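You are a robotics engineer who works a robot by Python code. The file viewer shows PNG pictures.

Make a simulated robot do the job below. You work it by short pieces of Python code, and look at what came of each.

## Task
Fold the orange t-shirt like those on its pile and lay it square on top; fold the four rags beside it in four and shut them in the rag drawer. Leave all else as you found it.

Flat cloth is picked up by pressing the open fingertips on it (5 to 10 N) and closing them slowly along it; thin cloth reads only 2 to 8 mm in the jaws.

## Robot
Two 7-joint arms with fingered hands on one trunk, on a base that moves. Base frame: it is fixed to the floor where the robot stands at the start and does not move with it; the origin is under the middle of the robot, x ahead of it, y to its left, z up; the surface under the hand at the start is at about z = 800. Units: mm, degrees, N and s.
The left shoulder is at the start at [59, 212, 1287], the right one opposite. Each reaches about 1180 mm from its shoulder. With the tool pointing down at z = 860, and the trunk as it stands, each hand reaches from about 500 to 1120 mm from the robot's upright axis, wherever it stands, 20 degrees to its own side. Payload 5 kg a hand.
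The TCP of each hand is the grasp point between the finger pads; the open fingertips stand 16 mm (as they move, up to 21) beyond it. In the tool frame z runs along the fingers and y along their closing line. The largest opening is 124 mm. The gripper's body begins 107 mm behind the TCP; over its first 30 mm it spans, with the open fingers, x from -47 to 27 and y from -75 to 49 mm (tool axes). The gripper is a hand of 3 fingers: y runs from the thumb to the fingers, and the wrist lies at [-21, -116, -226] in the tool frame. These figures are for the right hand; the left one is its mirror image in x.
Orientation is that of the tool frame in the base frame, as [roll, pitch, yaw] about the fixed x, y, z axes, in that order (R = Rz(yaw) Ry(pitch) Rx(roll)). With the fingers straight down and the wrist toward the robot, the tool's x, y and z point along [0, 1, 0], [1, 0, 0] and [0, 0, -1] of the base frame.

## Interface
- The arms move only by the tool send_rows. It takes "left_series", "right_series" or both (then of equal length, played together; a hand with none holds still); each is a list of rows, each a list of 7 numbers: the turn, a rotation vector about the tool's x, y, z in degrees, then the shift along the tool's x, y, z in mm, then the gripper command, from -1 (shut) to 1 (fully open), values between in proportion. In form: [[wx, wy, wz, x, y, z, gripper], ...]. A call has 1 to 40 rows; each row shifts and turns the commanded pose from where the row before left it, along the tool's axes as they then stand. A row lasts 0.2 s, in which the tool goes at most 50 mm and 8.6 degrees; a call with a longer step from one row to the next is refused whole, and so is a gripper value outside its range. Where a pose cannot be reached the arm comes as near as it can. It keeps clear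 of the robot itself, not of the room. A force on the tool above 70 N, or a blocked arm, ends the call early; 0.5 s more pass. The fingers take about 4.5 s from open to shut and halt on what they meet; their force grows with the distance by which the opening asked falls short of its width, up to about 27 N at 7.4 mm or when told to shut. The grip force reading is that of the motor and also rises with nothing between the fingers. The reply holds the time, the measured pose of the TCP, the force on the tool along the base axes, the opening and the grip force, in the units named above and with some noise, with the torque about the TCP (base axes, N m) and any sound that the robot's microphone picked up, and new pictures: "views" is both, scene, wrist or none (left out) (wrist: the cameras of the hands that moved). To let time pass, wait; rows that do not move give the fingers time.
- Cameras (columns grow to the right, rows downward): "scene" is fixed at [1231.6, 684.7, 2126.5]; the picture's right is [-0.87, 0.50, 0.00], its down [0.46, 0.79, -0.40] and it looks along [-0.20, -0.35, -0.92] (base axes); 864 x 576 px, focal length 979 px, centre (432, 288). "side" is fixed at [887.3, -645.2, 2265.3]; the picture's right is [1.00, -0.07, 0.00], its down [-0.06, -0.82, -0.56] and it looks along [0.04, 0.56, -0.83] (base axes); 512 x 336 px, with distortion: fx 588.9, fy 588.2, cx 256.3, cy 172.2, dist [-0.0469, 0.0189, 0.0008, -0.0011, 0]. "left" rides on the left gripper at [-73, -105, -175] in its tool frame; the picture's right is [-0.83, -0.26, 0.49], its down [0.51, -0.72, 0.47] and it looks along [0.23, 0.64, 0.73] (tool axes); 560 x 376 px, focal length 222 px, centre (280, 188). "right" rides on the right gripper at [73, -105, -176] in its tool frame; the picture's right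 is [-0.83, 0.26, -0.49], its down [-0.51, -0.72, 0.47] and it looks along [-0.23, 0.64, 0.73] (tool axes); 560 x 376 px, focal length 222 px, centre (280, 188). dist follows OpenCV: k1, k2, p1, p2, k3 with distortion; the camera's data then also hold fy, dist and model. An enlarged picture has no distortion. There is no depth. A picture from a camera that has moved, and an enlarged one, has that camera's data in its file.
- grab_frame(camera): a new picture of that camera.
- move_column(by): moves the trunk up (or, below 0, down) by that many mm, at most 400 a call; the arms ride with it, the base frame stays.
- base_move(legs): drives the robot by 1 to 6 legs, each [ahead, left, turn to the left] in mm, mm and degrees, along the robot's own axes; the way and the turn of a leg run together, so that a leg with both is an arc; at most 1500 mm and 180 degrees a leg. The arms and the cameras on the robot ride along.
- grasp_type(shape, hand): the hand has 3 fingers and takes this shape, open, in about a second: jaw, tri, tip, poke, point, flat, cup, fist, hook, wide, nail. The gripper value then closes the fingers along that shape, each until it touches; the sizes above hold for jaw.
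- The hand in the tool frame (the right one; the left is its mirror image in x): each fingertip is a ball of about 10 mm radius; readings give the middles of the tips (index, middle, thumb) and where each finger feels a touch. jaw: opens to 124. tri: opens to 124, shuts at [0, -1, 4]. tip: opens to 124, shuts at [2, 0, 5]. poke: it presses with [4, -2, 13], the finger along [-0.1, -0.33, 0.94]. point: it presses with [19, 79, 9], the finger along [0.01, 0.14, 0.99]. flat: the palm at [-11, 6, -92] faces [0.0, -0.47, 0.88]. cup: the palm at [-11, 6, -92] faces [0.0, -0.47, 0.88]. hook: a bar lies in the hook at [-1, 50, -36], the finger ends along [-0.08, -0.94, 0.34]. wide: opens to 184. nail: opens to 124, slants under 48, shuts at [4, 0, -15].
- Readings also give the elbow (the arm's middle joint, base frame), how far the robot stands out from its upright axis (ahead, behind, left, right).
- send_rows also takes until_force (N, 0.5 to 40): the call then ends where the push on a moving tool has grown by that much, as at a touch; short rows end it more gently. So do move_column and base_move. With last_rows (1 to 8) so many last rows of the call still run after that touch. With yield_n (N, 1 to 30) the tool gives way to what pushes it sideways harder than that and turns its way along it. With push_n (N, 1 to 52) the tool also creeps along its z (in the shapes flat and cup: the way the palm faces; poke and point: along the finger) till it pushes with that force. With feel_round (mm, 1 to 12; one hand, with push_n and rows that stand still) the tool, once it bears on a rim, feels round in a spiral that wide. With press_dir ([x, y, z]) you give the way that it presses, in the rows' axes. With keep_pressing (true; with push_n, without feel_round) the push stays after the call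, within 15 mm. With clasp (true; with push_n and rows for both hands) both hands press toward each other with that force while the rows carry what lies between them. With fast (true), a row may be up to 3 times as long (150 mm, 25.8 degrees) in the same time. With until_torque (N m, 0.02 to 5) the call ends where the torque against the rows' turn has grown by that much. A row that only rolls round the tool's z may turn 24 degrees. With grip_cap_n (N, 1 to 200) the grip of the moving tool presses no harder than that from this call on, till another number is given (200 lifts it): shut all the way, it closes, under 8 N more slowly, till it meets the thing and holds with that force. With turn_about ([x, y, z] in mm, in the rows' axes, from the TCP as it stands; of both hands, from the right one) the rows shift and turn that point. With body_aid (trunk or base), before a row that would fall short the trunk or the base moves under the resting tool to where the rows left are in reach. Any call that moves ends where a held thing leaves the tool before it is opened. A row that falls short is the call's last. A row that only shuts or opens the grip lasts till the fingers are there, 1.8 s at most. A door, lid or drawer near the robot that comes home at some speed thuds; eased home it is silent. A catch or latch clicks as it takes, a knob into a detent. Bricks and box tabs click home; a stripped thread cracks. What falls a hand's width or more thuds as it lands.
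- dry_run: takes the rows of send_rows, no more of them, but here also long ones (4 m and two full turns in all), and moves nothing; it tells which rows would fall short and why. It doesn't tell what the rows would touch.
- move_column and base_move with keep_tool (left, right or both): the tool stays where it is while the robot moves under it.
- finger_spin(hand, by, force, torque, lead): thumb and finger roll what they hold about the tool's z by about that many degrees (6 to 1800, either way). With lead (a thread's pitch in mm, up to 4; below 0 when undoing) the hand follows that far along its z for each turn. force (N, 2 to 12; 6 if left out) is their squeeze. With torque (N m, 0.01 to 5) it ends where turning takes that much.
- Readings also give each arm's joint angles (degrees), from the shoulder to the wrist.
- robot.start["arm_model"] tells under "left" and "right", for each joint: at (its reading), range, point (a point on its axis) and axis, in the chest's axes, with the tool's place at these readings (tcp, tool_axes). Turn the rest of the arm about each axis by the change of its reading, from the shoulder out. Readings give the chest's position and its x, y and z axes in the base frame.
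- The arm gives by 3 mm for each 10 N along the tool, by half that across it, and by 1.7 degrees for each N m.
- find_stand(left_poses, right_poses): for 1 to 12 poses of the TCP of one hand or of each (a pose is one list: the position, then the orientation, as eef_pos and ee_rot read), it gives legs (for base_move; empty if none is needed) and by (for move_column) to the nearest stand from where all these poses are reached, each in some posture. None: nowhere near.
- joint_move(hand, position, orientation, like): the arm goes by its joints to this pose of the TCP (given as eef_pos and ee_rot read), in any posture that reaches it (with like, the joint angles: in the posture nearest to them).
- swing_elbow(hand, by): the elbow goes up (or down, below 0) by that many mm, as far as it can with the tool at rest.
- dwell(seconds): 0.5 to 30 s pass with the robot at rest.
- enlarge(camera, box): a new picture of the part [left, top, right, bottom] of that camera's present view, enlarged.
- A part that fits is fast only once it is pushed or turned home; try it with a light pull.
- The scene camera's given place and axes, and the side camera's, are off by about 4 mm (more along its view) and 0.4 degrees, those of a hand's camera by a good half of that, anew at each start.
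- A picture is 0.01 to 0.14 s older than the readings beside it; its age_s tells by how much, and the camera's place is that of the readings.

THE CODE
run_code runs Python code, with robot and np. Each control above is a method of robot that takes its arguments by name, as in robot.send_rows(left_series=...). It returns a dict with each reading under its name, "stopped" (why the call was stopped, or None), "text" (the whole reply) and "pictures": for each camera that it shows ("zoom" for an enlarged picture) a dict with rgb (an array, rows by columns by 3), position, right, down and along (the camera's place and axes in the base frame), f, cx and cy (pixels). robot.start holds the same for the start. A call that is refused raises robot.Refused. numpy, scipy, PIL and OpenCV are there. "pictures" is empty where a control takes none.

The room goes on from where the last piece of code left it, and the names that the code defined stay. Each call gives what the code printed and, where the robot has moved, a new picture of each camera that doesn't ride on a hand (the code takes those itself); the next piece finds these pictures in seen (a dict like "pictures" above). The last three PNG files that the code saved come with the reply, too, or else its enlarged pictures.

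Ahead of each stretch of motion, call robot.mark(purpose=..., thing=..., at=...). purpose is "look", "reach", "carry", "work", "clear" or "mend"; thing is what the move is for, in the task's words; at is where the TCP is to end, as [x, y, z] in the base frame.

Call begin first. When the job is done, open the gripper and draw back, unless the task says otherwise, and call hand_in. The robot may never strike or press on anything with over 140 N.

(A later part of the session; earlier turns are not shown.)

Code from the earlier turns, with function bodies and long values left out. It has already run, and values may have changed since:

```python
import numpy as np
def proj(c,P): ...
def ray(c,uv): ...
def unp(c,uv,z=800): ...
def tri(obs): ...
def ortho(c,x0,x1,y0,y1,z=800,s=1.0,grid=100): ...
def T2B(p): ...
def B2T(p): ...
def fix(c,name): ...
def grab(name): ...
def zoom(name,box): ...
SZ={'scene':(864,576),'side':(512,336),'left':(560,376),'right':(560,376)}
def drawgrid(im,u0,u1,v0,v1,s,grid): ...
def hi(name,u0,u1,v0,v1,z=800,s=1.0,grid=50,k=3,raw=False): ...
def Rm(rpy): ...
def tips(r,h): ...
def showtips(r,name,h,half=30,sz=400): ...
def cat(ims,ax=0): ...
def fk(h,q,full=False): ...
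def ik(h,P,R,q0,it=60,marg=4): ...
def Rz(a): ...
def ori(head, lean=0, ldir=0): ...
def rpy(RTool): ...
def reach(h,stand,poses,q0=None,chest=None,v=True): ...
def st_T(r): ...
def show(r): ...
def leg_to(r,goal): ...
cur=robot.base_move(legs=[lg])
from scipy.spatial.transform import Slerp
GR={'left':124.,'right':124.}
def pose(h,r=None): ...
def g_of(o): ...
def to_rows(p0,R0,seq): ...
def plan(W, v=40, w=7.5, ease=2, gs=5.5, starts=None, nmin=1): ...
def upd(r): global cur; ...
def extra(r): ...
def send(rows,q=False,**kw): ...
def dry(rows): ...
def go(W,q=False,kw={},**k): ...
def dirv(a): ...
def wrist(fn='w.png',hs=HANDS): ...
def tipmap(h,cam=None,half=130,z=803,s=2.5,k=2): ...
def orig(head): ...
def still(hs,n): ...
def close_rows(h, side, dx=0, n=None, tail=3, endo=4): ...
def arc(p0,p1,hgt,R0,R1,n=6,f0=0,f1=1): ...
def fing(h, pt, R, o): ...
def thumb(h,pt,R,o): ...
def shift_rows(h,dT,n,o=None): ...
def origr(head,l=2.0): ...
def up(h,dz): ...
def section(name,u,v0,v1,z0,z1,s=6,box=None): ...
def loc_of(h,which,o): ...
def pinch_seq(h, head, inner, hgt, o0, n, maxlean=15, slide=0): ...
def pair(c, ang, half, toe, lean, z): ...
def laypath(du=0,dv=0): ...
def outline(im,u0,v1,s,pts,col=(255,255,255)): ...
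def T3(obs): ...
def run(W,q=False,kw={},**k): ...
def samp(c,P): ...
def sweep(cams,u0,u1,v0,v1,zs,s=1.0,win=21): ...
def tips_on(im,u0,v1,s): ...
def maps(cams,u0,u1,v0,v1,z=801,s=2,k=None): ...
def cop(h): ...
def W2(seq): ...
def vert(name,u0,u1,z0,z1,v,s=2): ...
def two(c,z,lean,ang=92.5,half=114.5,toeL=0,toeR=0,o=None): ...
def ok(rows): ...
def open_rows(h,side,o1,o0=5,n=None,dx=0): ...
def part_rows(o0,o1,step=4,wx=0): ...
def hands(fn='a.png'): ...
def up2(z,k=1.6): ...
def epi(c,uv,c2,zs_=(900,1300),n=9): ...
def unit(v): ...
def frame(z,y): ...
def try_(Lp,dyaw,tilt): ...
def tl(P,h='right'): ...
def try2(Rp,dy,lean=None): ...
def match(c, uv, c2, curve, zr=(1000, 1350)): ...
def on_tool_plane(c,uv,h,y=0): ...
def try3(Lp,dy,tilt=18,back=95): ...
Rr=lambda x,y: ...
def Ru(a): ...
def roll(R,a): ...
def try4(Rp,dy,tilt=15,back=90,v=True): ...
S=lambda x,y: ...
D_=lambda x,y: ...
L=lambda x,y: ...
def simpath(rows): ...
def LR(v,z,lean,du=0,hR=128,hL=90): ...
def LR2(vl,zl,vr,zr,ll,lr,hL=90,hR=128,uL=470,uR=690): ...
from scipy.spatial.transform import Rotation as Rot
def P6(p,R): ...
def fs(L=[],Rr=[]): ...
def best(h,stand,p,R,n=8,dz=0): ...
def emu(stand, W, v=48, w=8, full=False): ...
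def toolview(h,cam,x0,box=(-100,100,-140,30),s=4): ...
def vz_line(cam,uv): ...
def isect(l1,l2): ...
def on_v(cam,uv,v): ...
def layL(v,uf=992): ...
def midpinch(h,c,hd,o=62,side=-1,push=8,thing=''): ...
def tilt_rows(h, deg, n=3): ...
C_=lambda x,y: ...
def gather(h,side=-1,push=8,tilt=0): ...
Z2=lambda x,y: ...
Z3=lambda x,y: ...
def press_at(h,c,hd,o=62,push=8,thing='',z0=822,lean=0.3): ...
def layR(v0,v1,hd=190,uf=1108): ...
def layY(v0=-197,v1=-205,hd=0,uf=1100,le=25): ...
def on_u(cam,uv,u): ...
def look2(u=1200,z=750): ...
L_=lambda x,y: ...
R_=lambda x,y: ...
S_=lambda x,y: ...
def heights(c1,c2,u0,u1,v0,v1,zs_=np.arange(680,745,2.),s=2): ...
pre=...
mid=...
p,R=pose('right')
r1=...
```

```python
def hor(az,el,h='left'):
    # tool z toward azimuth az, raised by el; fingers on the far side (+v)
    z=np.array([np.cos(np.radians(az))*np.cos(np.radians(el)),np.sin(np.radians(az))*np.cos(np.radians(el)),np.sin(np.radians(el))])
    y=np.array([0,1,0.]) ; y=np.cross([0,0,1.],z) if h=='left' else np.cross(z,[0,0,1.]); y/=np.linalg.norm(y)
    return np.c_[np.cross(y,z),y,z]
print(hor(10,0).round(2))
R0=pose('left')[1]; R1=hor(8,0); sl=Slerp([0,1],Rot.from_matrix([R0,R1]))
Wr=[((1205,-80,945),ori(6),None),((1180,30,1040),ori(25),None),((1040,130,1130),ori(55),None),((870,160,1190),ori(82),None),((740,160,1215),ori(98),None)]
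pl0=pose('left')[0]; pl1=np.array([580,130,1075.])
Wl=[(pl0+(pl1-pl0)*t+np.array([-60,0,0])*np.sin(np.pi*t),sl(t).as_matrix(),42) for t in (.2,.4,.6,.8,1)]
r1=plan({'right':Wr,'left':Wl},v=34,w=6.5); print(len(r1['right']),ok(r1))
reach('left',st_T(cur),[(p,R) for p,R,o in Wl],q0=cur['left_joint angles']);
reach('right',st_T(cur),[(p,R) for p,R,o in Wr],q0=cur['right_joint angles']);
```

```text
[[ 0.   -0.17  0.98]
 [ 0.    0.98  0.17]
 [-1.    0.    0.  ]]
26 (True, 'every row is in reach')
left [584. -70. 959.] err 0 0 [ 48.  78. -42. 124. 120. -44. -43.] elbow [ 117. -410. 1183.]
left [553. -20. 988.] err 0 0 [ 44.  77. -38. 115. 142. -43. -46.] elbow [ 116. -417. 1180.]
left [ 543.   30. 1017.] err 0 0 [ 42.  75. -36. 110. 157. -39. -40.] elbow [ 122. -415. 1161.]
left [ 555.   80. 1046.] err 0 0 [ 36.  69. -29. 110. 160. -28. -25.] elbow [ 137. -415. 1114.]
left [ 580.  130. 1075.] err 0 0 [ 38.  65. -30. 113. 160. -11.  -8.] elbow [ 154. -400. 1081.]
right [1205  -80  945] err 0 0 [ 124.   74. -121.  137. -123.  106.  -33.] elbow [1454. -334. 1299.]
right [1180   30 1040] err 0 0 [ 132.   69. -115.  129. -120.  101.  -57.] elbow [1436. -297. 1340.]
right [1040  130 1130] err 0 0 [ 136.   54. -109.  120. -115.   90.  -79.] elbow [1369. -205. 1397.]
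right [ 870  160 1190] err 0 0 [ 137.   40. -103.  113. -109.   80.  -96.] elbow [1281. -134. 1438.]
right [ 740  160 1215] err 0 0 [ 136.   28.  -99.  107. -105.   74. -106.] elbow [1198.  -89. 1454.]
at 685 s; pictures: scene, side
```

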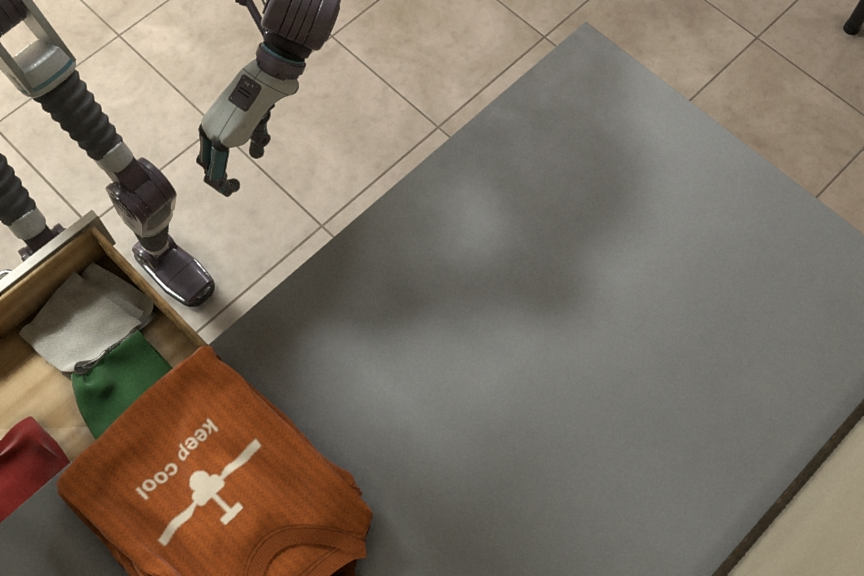

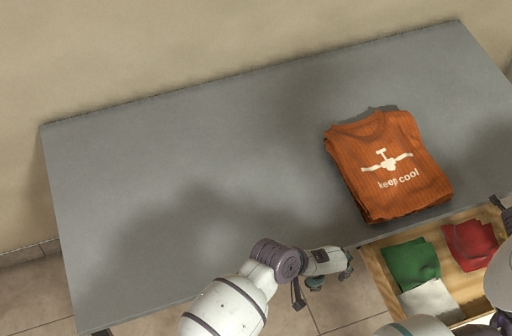

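```python
R1=hor(8,-10); sl=Slerp([0,1],Rot.from_matrix([R0,R1])); pl1=np.array([590,135,1090.])
Wl=[(pl0+(pl1-pl0)*t+np.array([-50,0,0])*np.sin(np.pi*t),sl(t).as_matrix(),42) for t in (.2,.4,.6,.8,1)]
r1=plan({'right':Wr,'left':Wl},v=32,w=6.5); print(len(r1['right']),ok(r1)); assert ok(r1)[0]
robot.mark(purpose='mend',thing='yellow rag',at=list(T2B(np.array([740,160,1215.])).round()))
send(r1)
def zat(cam,P,hw,hh=None):
    c=grab(cam); uv=proj(c,T2B(np.array(P,float))); hh=hh or hw*.67; W_,H_=SZ[cam]
    x0=np.clip(uv[0]-hw,0,W_-2*hw); y0=np.clip(uv[1]-hh,0,H_-2*hh)
    return zoom(cam,[x0,y0,x0+2*hw,y0+2*hh])
zl=zat('left',(735,160,1130),120); zs=zat('side',(735,160,1140),55); zc=zat('scene',(735,160,1140),120); zr=zat('right',(735,160,1130),120)
cat([up2(zl,1.6),up2(zr,1.6)],1).save('a.png'); cat([up2(zs,1.7),up2(zc,1.0)],1).save('b.png')
```

```text
27 (True, 'every row is in reach')
  >> ["left joints allow a turn about the tool's z of: [200.0, 0.0]", "right joints allow a turn about the tool's z of: [310.0, -50.0]"]
t=690.7 stopped: None stand [ 789.5 -549.    89.7] chest z 1291.0
  left [ 589.3  134.9 1090.6] head 98 z [ 0.98  0.14 -0.17] F [3.7 1.6 0.8] open 42.2 gf 0.1 q [58, 73, -50, 117, 136, -6, 19] el [ 129. -371. 1163.]
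  right [ 741.9  159.8 1215.4] head 98 z [ 0.  0. -1.] F [ 0.  -0.2 -0.9] open 11.2 gf 27.3 q [136, 28, -98, 108, -105, 75, -105] el [1201.  -84. 1451.]
at 691 s; pictures: scene, side, a.png, b.png
```

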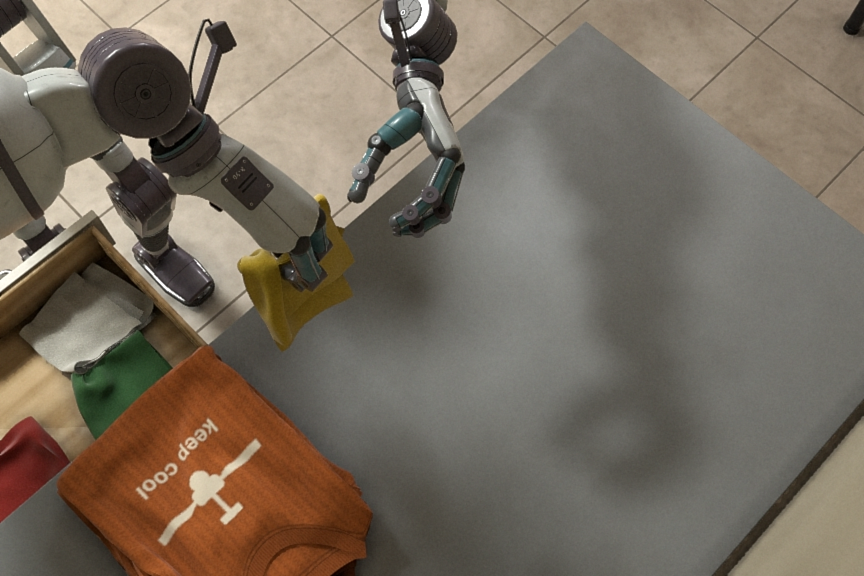

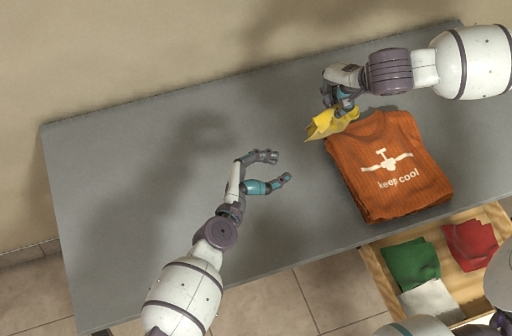

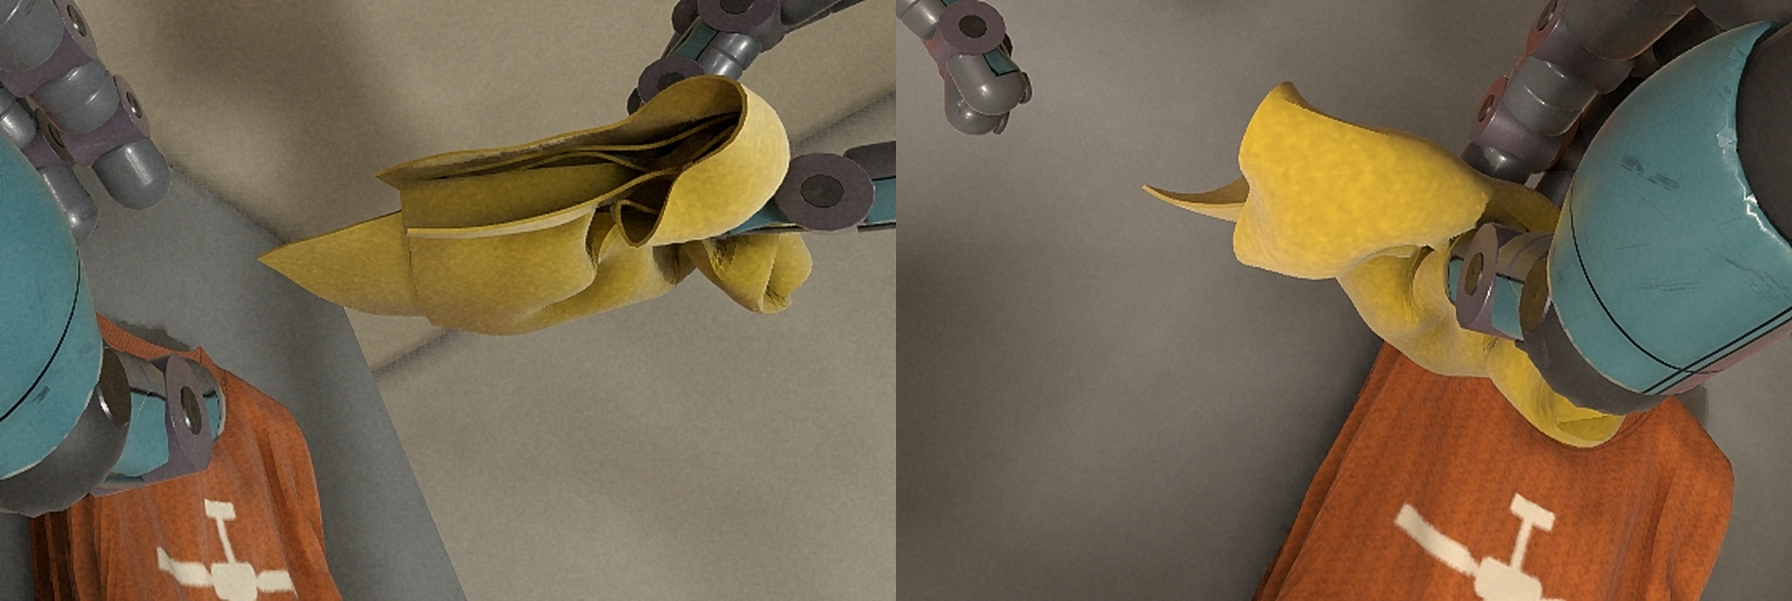

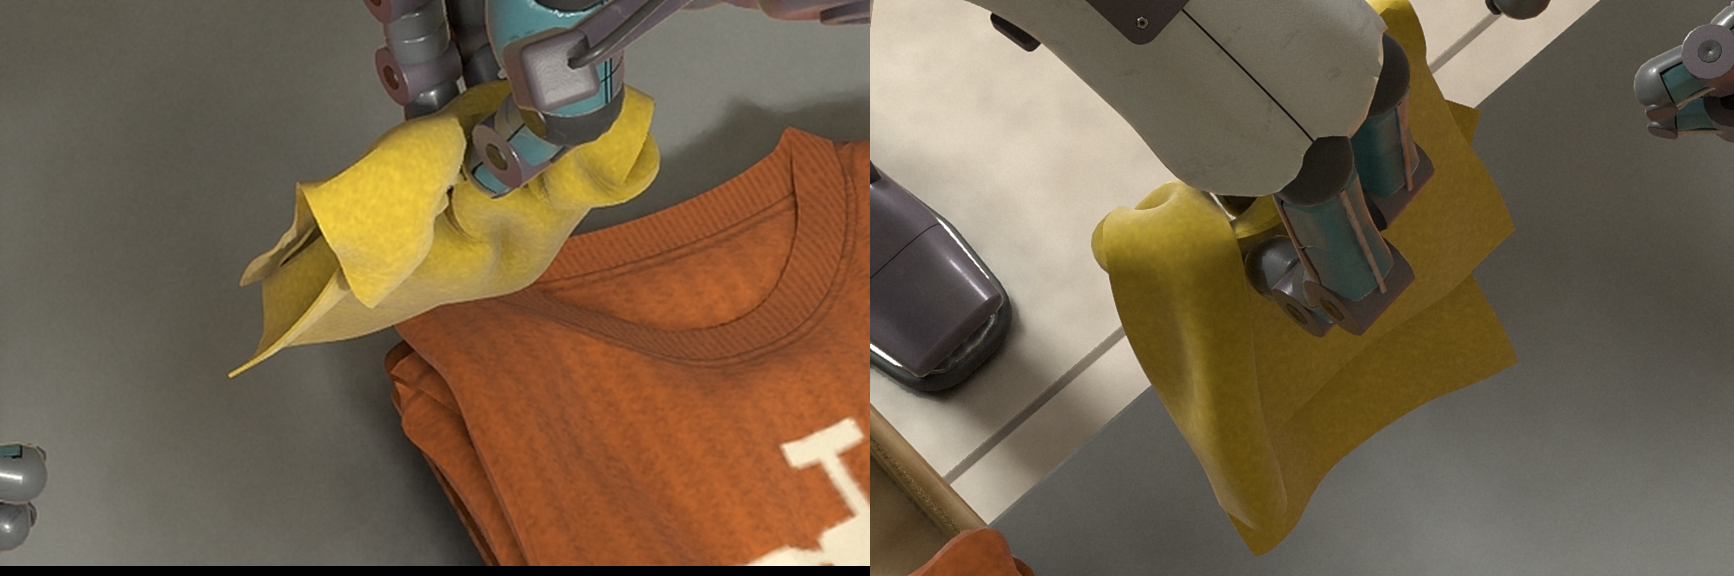

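```python
L_=lambda x,y:(zl,(x/1.6,y/1.6)); R_=lambda x,y:(zr,((x-896)/1.6,y/1.6)); S_=lambda x,y:(zs,(x/1.7,y/1.7)); C_=lambda x,y:(zc,(x-870,y))
K,e=T3([L_(258,260),C_(1517,361)]); print('inner corner',K,e)
print('far edge',T3([L_(401,211),C_(1474,276)]),T3([L_(380,216),C_(1474,276)]))
for pt in [(1440,385),(1400,402),(1360,432)]: print('hem',[ (q,T3([L_(*q),C_(*pt)])) for q in [(310,289),(345,307)]])
print('outer thumb corner',T3([L_(408,232),S_(230,376),R_(1143,186)]))
print('outer finger corner',T3([L_(378,176),S_(241,282),C_(1515,230)]))
print(B2T(tips(cur,'left')).round())
```

```text
inner corner [ 694.3  198.5 1080.5] [5.8 5.8]
far edge (array([ 697.9,  186.9, 1136.7]), array([7.1, 7.1])) (array([ 695.4,  186. , 1130.4]), array([5.4, 5.4]))
hem [((310, 289), (array([ 718.2,  189.9, 1086.9]), array([4.8, 4.8]))), ((345, 307), (array([ 722.8,  186. , 1093. ]), array([11.7, 11.7])))]
hem [((310, 289), (array([ 727.8,  189.4, 1085.4]), array([0.9, 0.9]))), ((345, 307), (array([ 732.7,  185.5, 1091.6]), array([6.1, 6.1])))]
hem [((310, 289), (array([ 740.5,  191.5, 1082.7]), array([6.2, 6.2]))), ((345, 307), (array([ 745.6,  187.5, 1089. ]), array([1.1, 1.1])))]
outer thumb corner (array([ 659.8,  146.6, 1145. ]), array([1.4, 2.8, 2.2]))
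outer finger corner (array([ 677.2,  186.2, 1139. ]), array([5.1, 2.1, 5.6]))
[[ 591.  167. 1098.]
 [ 587.  165. 1074.]
 [ 598.  103. 1089.]]
at 691 s; pictures: none, as the robot has not moved
```

```python
RL=hor(-3,-6)
W={'left':[((630,175,1098),hor(2,-8),42),((668,192,1102),RL,40)]}
r1=plan(W,v=20,w=5); print(len(r1['left']),ok(r1)); assert ok(r1)[0]
robot.mark(purpose='mend',thing='yellow rag',at=list(T2B(np.array([707,192,1099.])).round()))
send(r1)
zl0=zl; zl=zat('left',(700,195,1095),70); zc=zat('scene',(700,195,1095),70); zs=zat('side',(700,195,1095),40)
cat([up2(zl,1.6),up2(zc,1.0)],1).save('a.png'); up2(zs,1.7).save('b.png')
```

```text
7 (True, 'every row is in reach')
  >> ["left joints allow a turn about the tool's z of: [180.0, -170.0]"]
t=693.1 stopped: None stand [ 789.5 -549.    89.7] chest z 1291.7
  left [ 668.   191.9 1101.5] head 87 z [ 0.99 -0.05 -0.1 ] F [3.7 1.7 0.1] open 41.1 gf 0.0 q [67, 58, -52, 105, 135, -18, 18] el [ 187. -279. 1101.]
  right [ 742.3  160.1 1215.3] head 98 z [-0.  0. -1.] F [-0.1 -0.2 -1.1] open 11.2 gf 26.9 q [136, 28, -98, 108, -105, 75, -105] el [1201.  -85. 1452.]
at 693 s; pictures: scene, side, a.png, b.png
```

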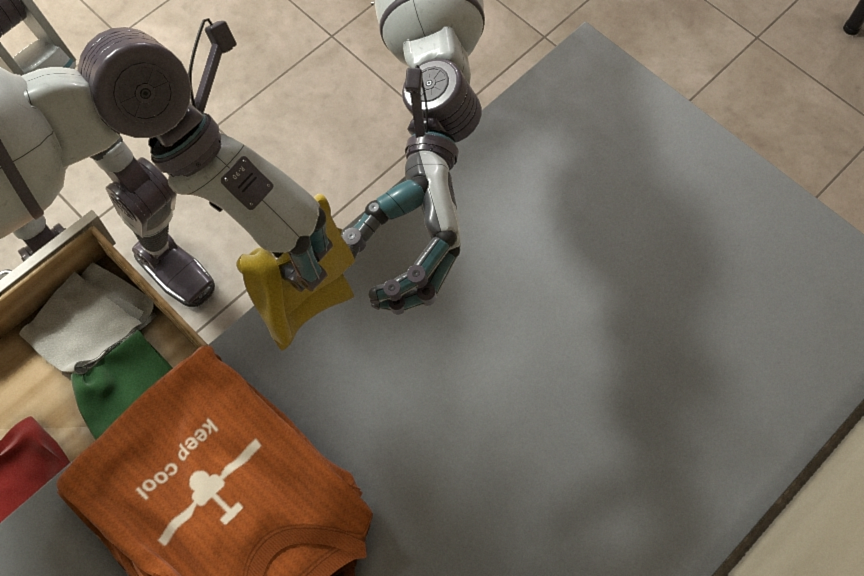

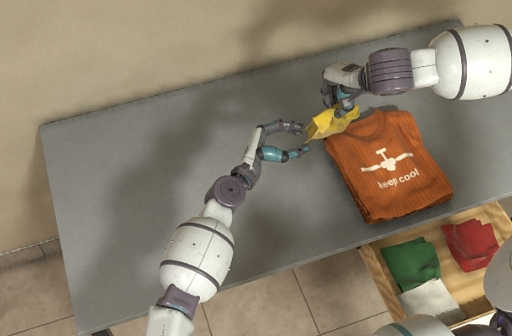

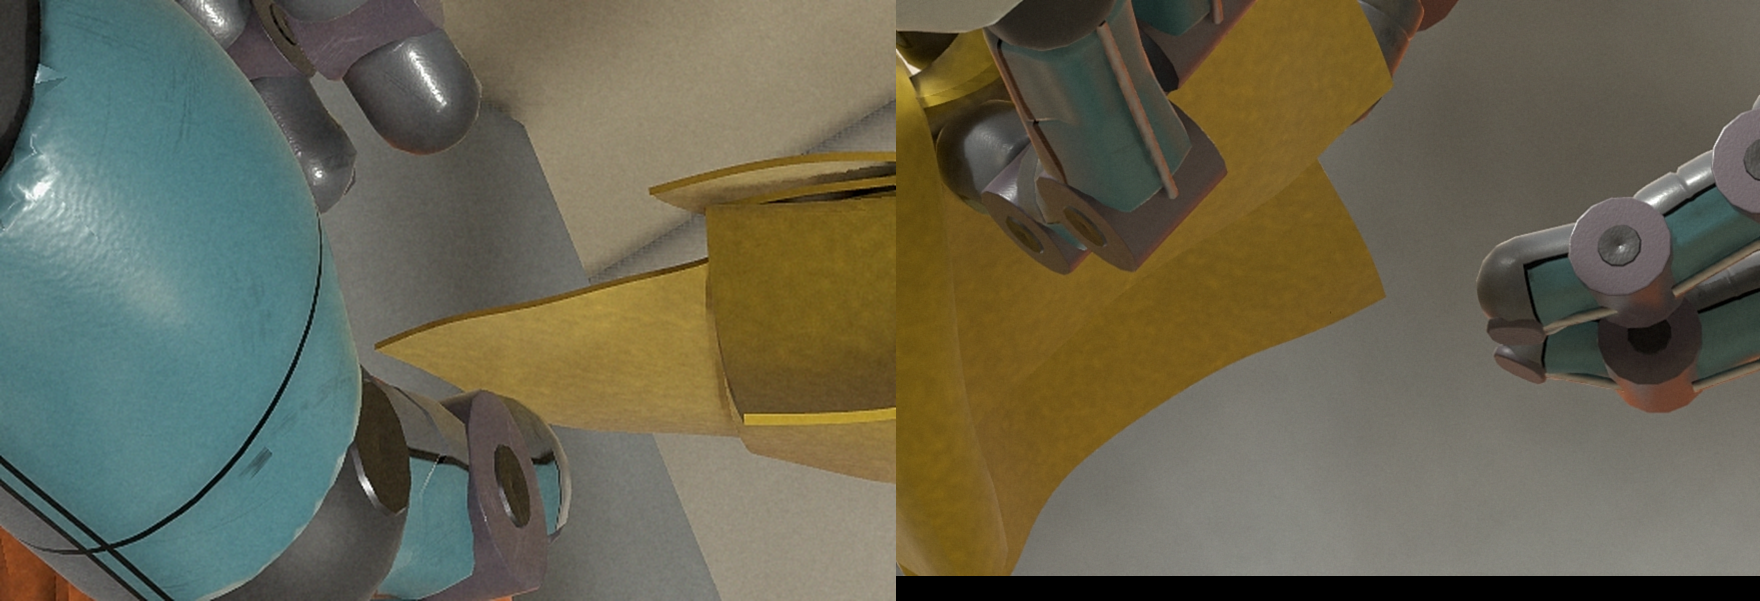

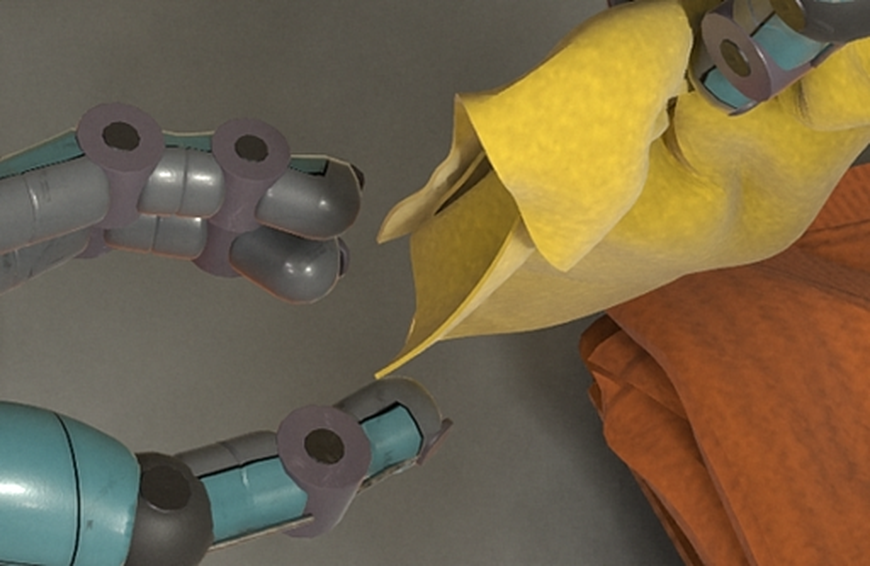

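```python
L_=lambda x,y:(zl,(x/1.6,y/1.6)); S_=lambda x,y:(zs,(x/1.7,y/1.7)); C_=lambda x,y:(zc,(x-896,y))
a=T3([L_(375,349),(zl0,(258/1.6,260/1.6))]); b=T3([L_(375,349),C_(1386,296)]); c=T3([S_(415,318),C_(1386,296)]); d=T3([L_(375,349),S_(415,318)])
for nm,x in zip(('LL','LC','SC','LS'),(a,b,c,d)): print(nm,x,np.round(tl(x[0],'left'),1))
print('index tip seen',T3([S_(325,198),C_(1520,283)]),'told',B2T(tips(cur,'left'))[0].round(1), 'hand cam',T3([L_(428,100),C_(1520,283)]))
```

```text
LL (array([ 694.3,  192.1, 1082. ]), array([0.8, 0.8])) [16.7  1.4 28.1]
LC (array([ 691.6,  194.9, 1081. ]), array([3.3, 3.3])) [17.9  4.1 25.4]
SC (array([ 692.8,  197.7, 1083.6]), array([2.4, 2.4])) [15.3  6.9 26.2]
LS (array([ 695.4,  195.2, 1081.5]), array([2.3, 2.3])) [17.1  4.6 29.1]
index tip seen (array([ 678.5,  221.9, 1106.3]), array([1.8, 1.8])) told [ 675.1  221.4 1109.9] hand cam (array([ 679.9,  222.1, 1111.5]), array([3., 3.]))
at 693 s; pictures: none, as the robot has not moved
```

```python
g=g_of(GR['left'])
send({'left':[[0,0,0,0.2,0,s,g_of(o)] for s,o in ((6,38),(11,34),(12,30),(8,26),(3,22))]},q=True)
send({'left':[[0,0,0,0,0,0,-1]]*2}); GR['left']=0
zl=zat('left',(708,190,1097),70); zc=zat('scene',(708,190,1097),70); zs=zat('side',(700,195,1095),40)
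cat([up2(zl,1.6),up2(zc,1.0)],1).save('a.png'); up2(zs,1.7).save('b.png')
```

```text
>> ["left joints allow a turn about the tool's z of: [190.0, -170.0]"]
  >> ['left_mean force: [3.14, 2.89, 0.57]', 'right_mean force: [-0.03, -0.06, -1.22]', "left joints allow a turn about the tool's z of: [190.0, -170.0]"]
t=697.1 stopped: None stand [ 789.5 -549.    89.7] chest z 1291.7
  left [ 707.5  190.1 1096.4] head 87 z [ 0.99 -0.05 -0.1 ] F [3.9 1.8 1.7] open 0.0 gf 27.1 q [70, 57, -57, 106, 131, -14, 22] el [ 197. -260. 1101.]
  right [ 742.2  160.2 1214.6] head 98 z [-0.  0. -1.] F [ 0.1  0.2 -2.3] open 11.2 gf 26.3 q [136, 28, -98, 108, -105, 75, -105] el [1202.  -84. 1451.]
at 697 s; pictures: scene, side, a.png, b.png
```

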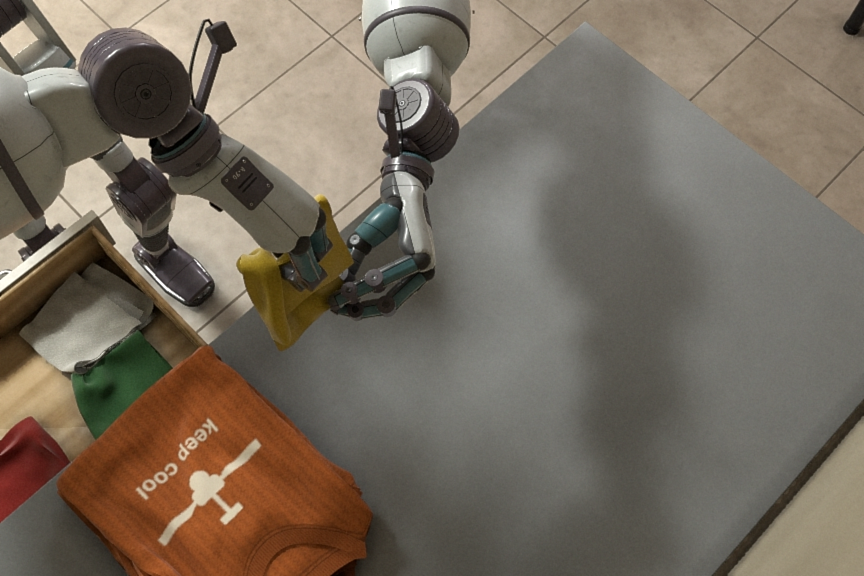

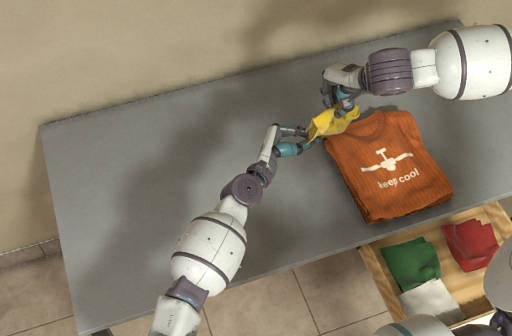

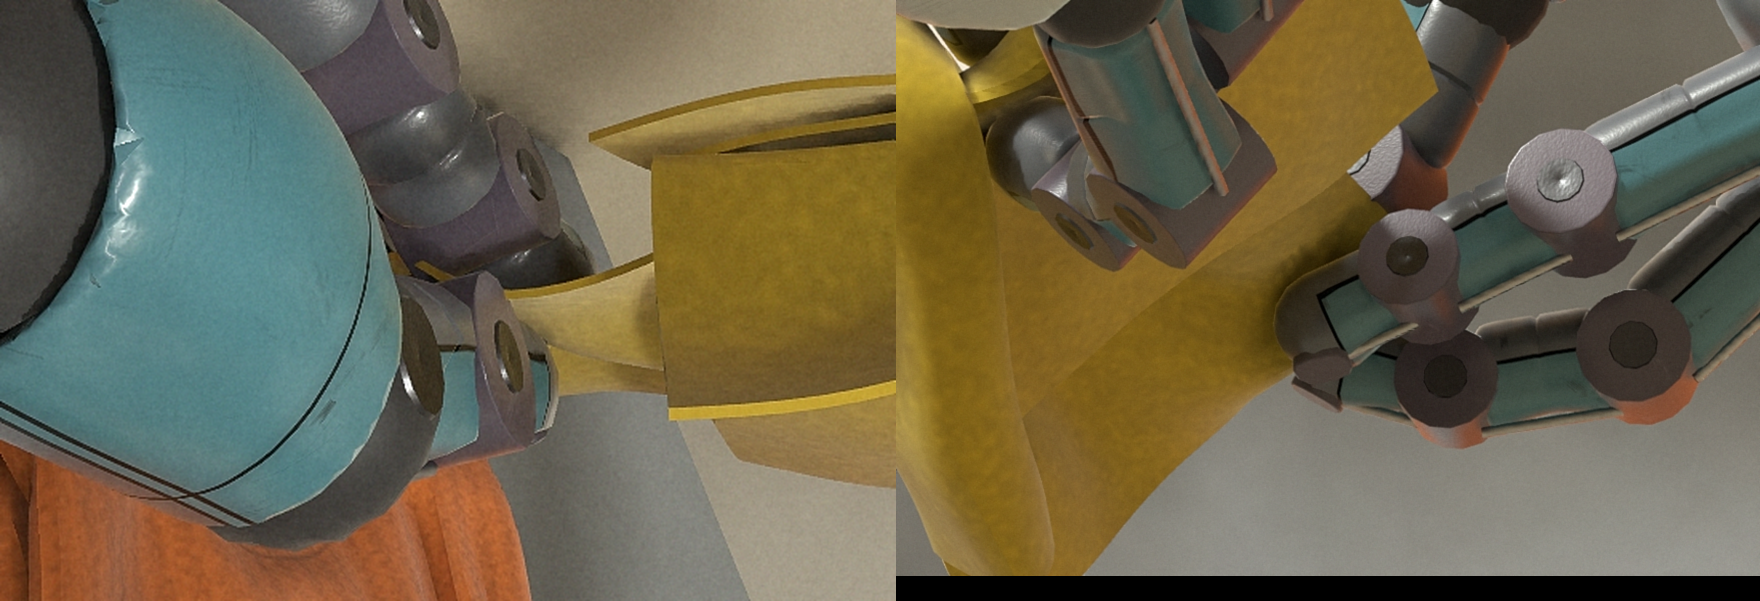

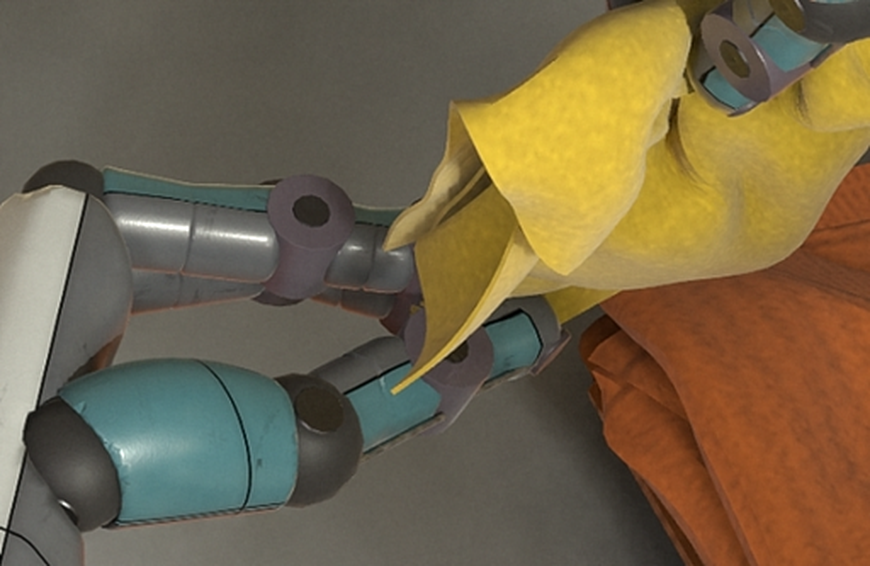

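```python
def horR(az,el): return hor(az,el,'right')
Wl=[((665,195,1170),hor(-2,-25),None),((610,200,1250),hor(0,-45),None),((570,200,1300),hor(0,-62),None)]
Wr=[((742,170,1245),horR(186,-78),None),((712,180,1270),horR(183,-64),None),((678,188,1262),horR(180,-52),None)]
print(pose('right')[1].round(2),horR(188,-89.9).round(2))
r1=plan({'left':Wl,'right':Wr},v=22,w=6); sp=simpath(r1); print(len(r1['left']),ok(r1),np.linalg.norm(sp['left']-sp['right'],axis=1).round())
```

```text
[[-0.99 -0.13 -0.  ]
 [-0.13  0.99  0.  ]
 [ 0.    0.   -1.  ]] [[-0.99 -0.14 -0.  ]
 [-0.14  0.99 -0.  ]
 [ 0.    0.   -1.  ]]
14 (True, 'every row is in reach') [125. 120. 115. 112. 110. 110. 109. 108. 106. 106. 107. 110. 113. 115.]
at 697 s; pictures: scene, side
```

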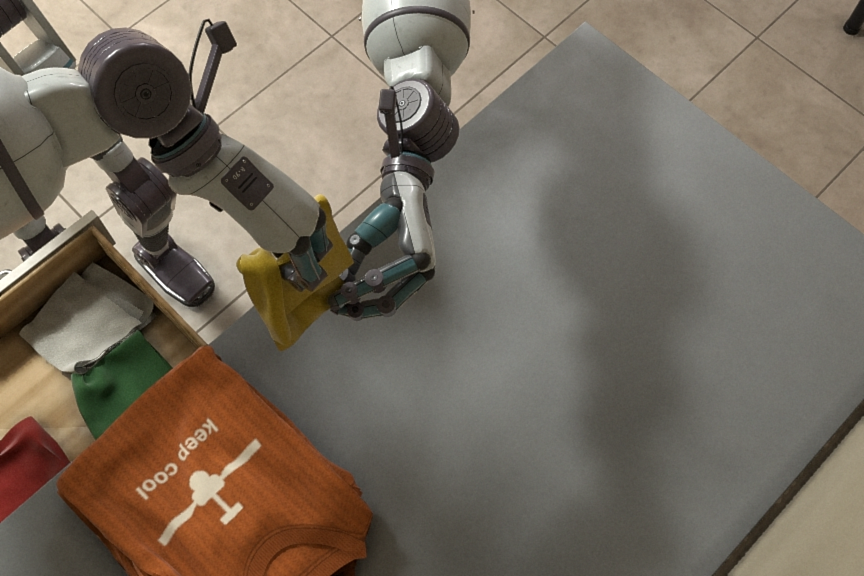

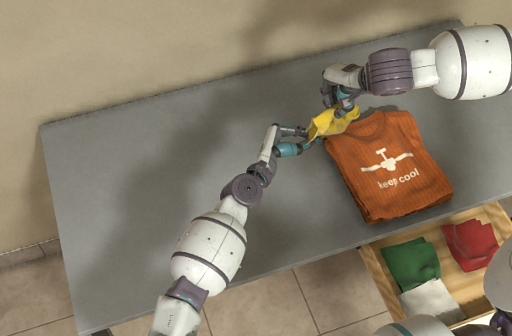

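```python
import inspect
print(pose('left'), pose('right'), GR)
print(r1.keys() if hasattr(r1,'keys') else type(r1))
```

```text
(array([ 707.54907148,  190.13577108, 1096.4       ]), array([[-1.04420859e-01,  4.70968995e-02,  9.93417418e-01],
       [ 4.74172344e-03,  9.98890309e-01, -4.68579479e-02],
       [-9.94521895e-01, -1.82436492e-04, -1.04528304e-01]])) (array([ 742.18699378,  160.23603297, 1214.6       ]), array([[-9.90983200e-01, -1.33985981e-01, -2.33849890e-04],
       [-1.33986185e-01,  9.90981690e-01,  1.72959109e-03],
       [ 5.42101086e-20,  1.74532837e-03, -9.99998477e-01]])) {'left': 0, 'right': 0.0}
dict_keys(['left', 'right'])
at 697 s; pictures: none, as the robot has not moved
```

```python
hands('a.png')
cat([zat('scene',(720,170,1100),200)['rgb'],zat('side',(720,170,1100),130)['rgb']],1).save('b.png')
print(ok(r1), len(r1['left']))
print(cur['left_joints'] if 'left_joints' in cur else [k for k in cur.keys()])
```

```text
(True, 'every row is in reach') 14
['stopped', 'text', 'time', 'left_eef_pos', 'left_ee_rot', 'left_wrist_force', 'left_torque', 'left_opening', 'left_grip_force', 'left_shape', 'left_fingertips', 'left_joint angles', 'left_elbow', 'right_eef_pos', 'right_ee_rot', 'right_wrist_force', 'right_torque', 'right_opening', 'right_grip_force', 'right_shape', 'right_fingertips', 'right_joint angles', 'right_elbow', 'trunk travel left (down, up)', 'robot x, y, heading', 'stands out', 'chest position', 'chest axes', 'pictures', "left joints allow a turn about the tool's z of", "right joints allow a turn about the tool's z of", 'left_mean force', 'right_mean force', 'stopped in row 5 (right hand)', 'right_touch', 'left_still pressing with', 'right hand out of reach, approached as far as the arm can', 'stopped in row 4 (right hand)', 'left_touch',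 'left hand out of reach, approached as far as the arm can', 'stopped in row 6 (left hand)']
at 697 s; pictures: scene, side, a.png, b.png
```

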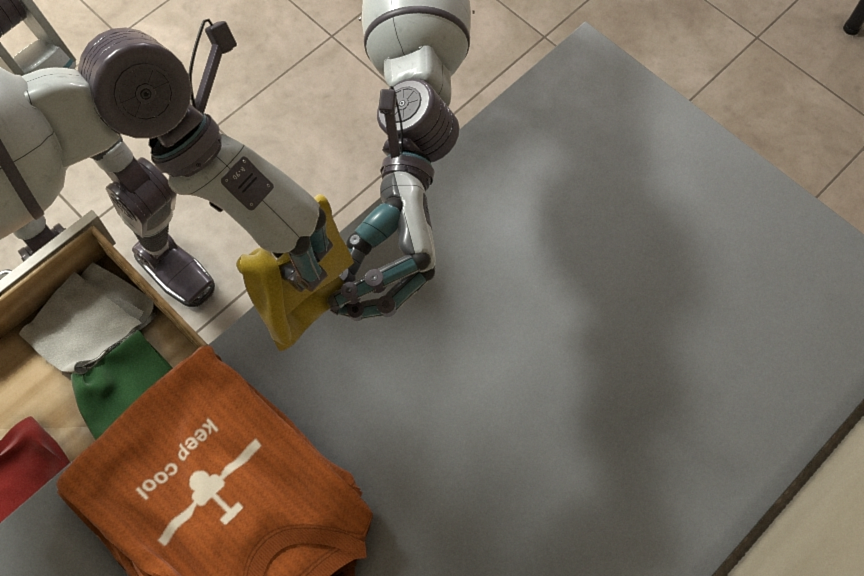

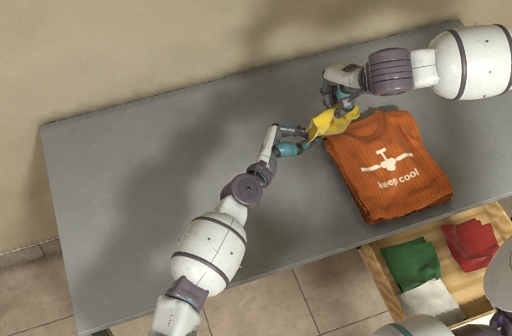

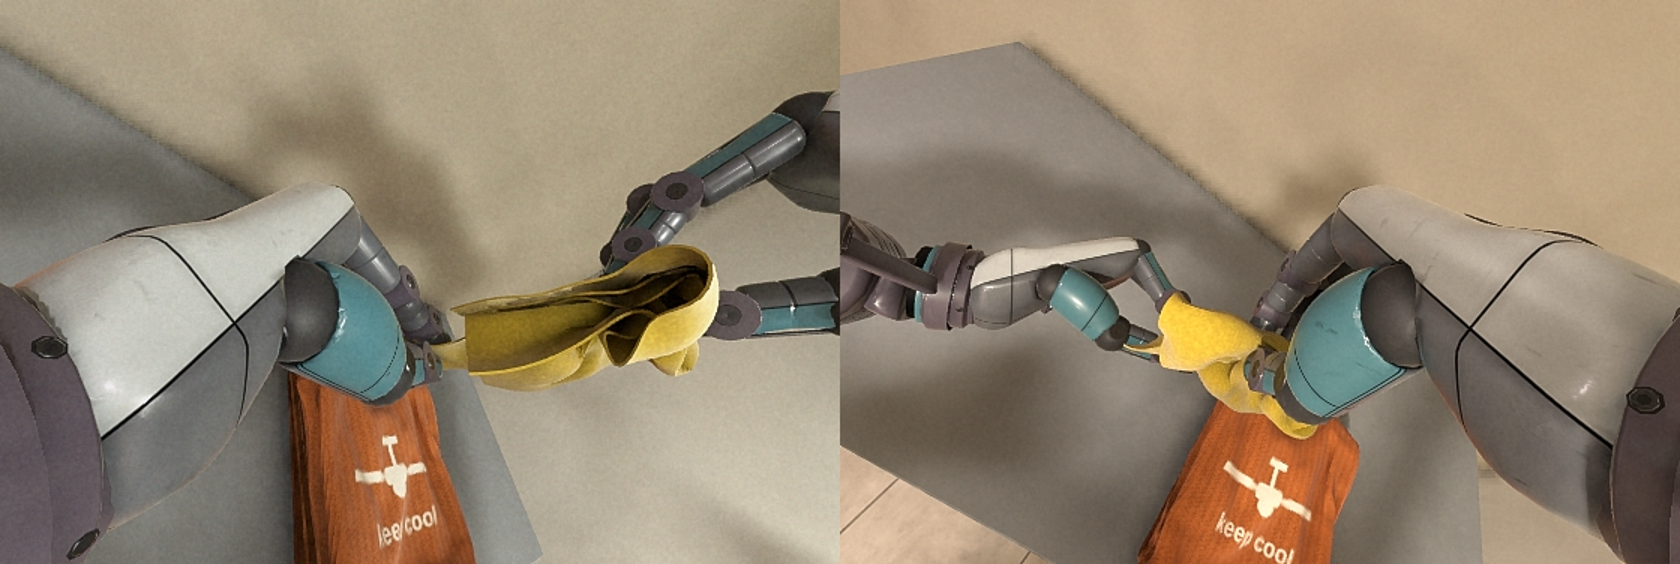

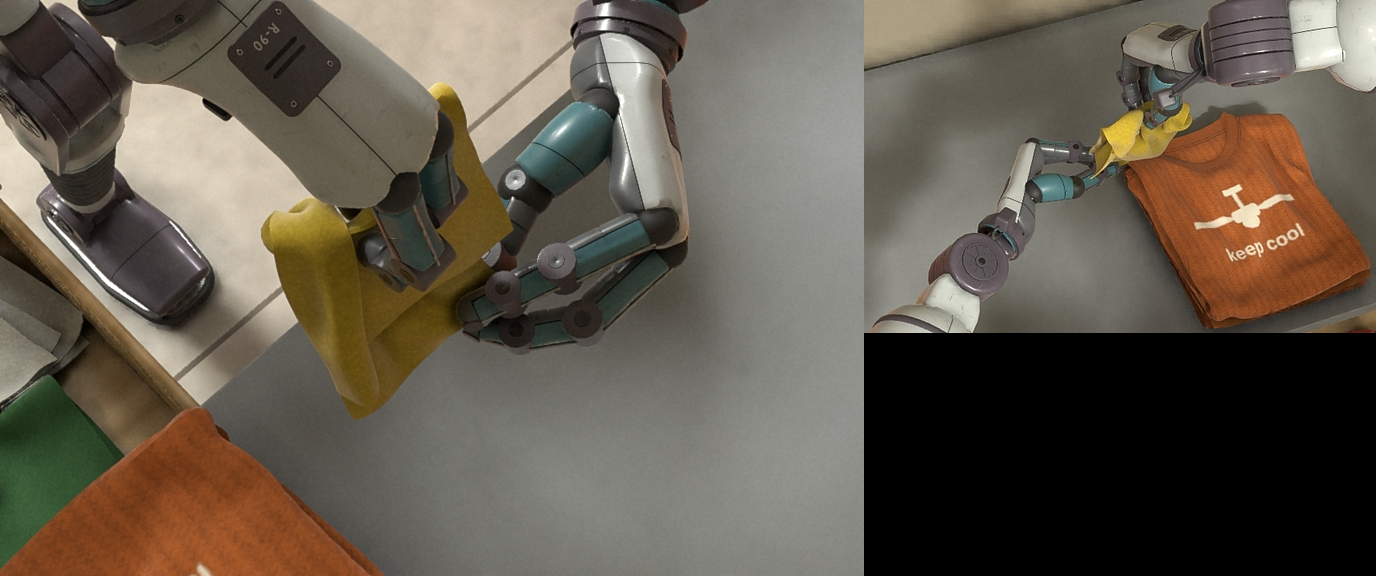

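```python
robot.mark(purpose='mend',thing='yellow rag',at=list(T2B(np.array([570,200,1300.])).round()))
send(r1)
hands('a.png')
cat([zat('scene',(620,190,1220),200)['rgb'],zat('side',(620,190,1220),130)['rgb']],1).save('b.png')
```

```text
>> ["left joints allow a turn about the tool's z of: [150.0, -160.0]", "right joints allow a turn about the tool's z of: [350.0, -50.0]"]
t=700.6 stopped: None stand [ 789.5 -548.9   89.7] chest z 1291.7
  left [ 569.8  200.4 1299.9] head 90 z [ 0.47  0.   -0.88] F [1.6 0.8 0. ] open 0.0 gf 27.0 q [127, 62, -82, 105, 91, -63, 55] el [ 173. -238. 1349.]
  right [ 677.1  187.8 1263.3] head 90 z [-0.62 -0.   -0.79] F [-0.7 -0.3 -0.3] open 11.2 gf 26.7 q [126, 34, -89, 108, -109, 54, -84] el [1244.  -85. 1381.]
at 701 s; pictures: scene, side, a.png, b.png
```

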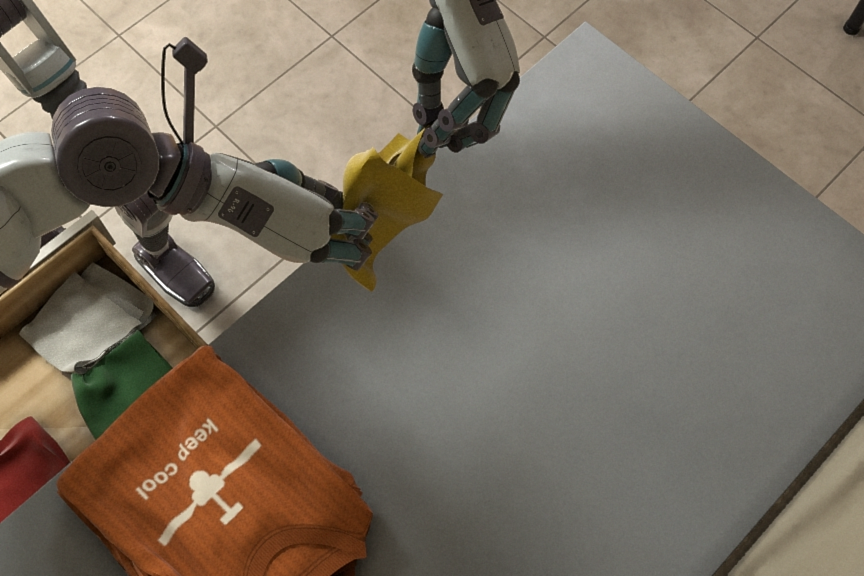

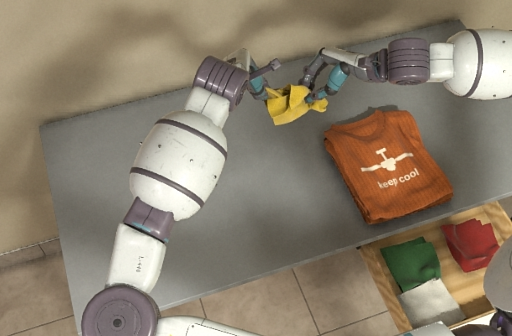

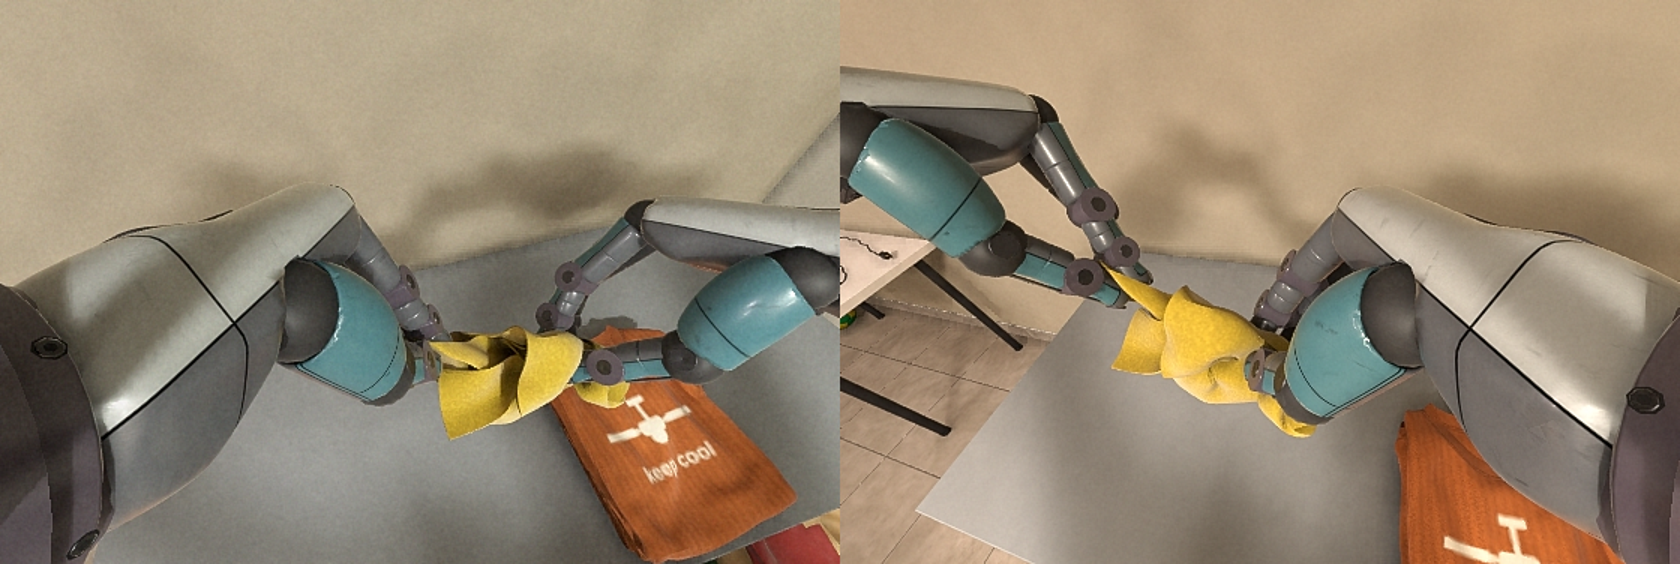

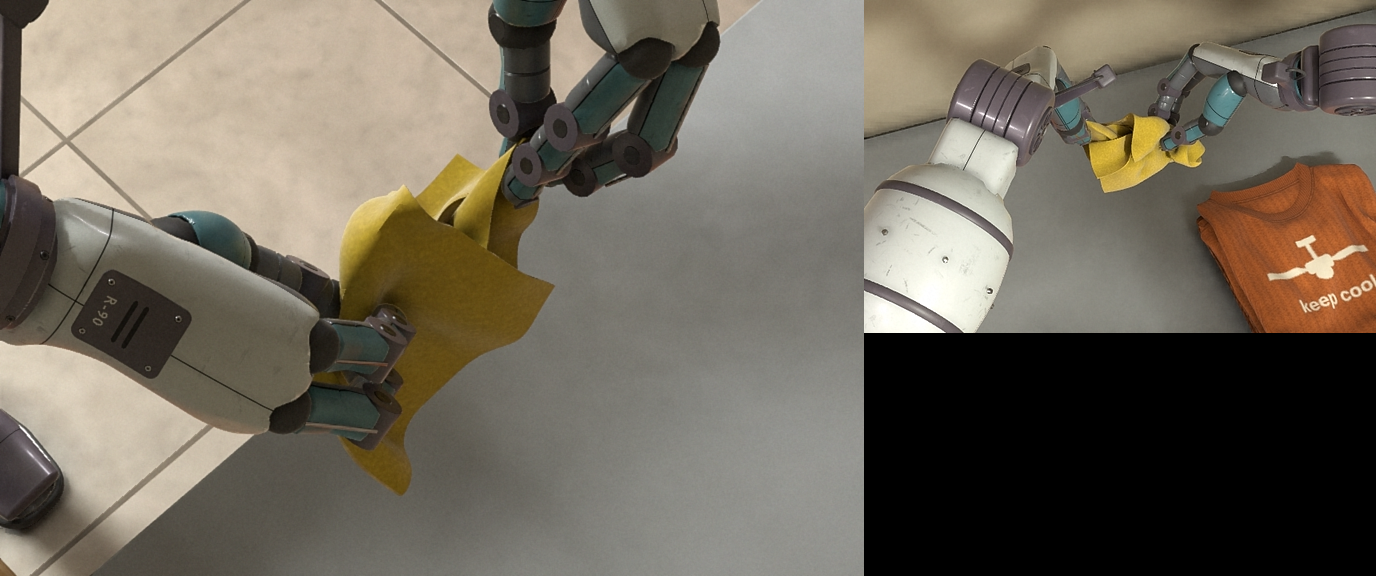

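```python
robot.mark(purpose='mend',thing='yellow rag',at=list(T2B(np.array([800,190,1230.])).round()))
r=plan({'right':[((680,188,1266),None,42),((725,188,1285),horR(180,-48),62),((800,190,1230),horR(180,-40),62)]},v=28)
print(ok(r)); send(r)
robot.dwell(seconds=1.0)
hands('a.png')
cat([zat('scene',(590,190,1100),200)['rgb'],zat('side',(590,190,1100),130)['rgb']],1).save('b.png')
```

```text
(True, 'every row is in reach')
  >> ["right joints allow a turn about the tool's z of: [360.0, -30.0]"]
t=707.1 stopped: None stand [ 789.5 -548.9   89.7] chest z 1291.3
  left [ 570.3  200.5 1299.6] head 90 z [ 0.47  0.   -0.88] F [1.6 1.1 0.3] open 0.0 gf 27.1 q [127, 62, -82, 105, 91, -63, 55] el [ 173. -238. 1348.]
  right [ 800.5  190.1 1229.6] head 90 z [-0.77  0.   -0.64] F [-0.4 -0.5 -0.8] open 59.2 gf 0.1 q [118, 52, -87, 113, -107, 39, -90] el [1357. -166. 1316.]
at 709 s; pictures: scene, side, a.png, b.png
```

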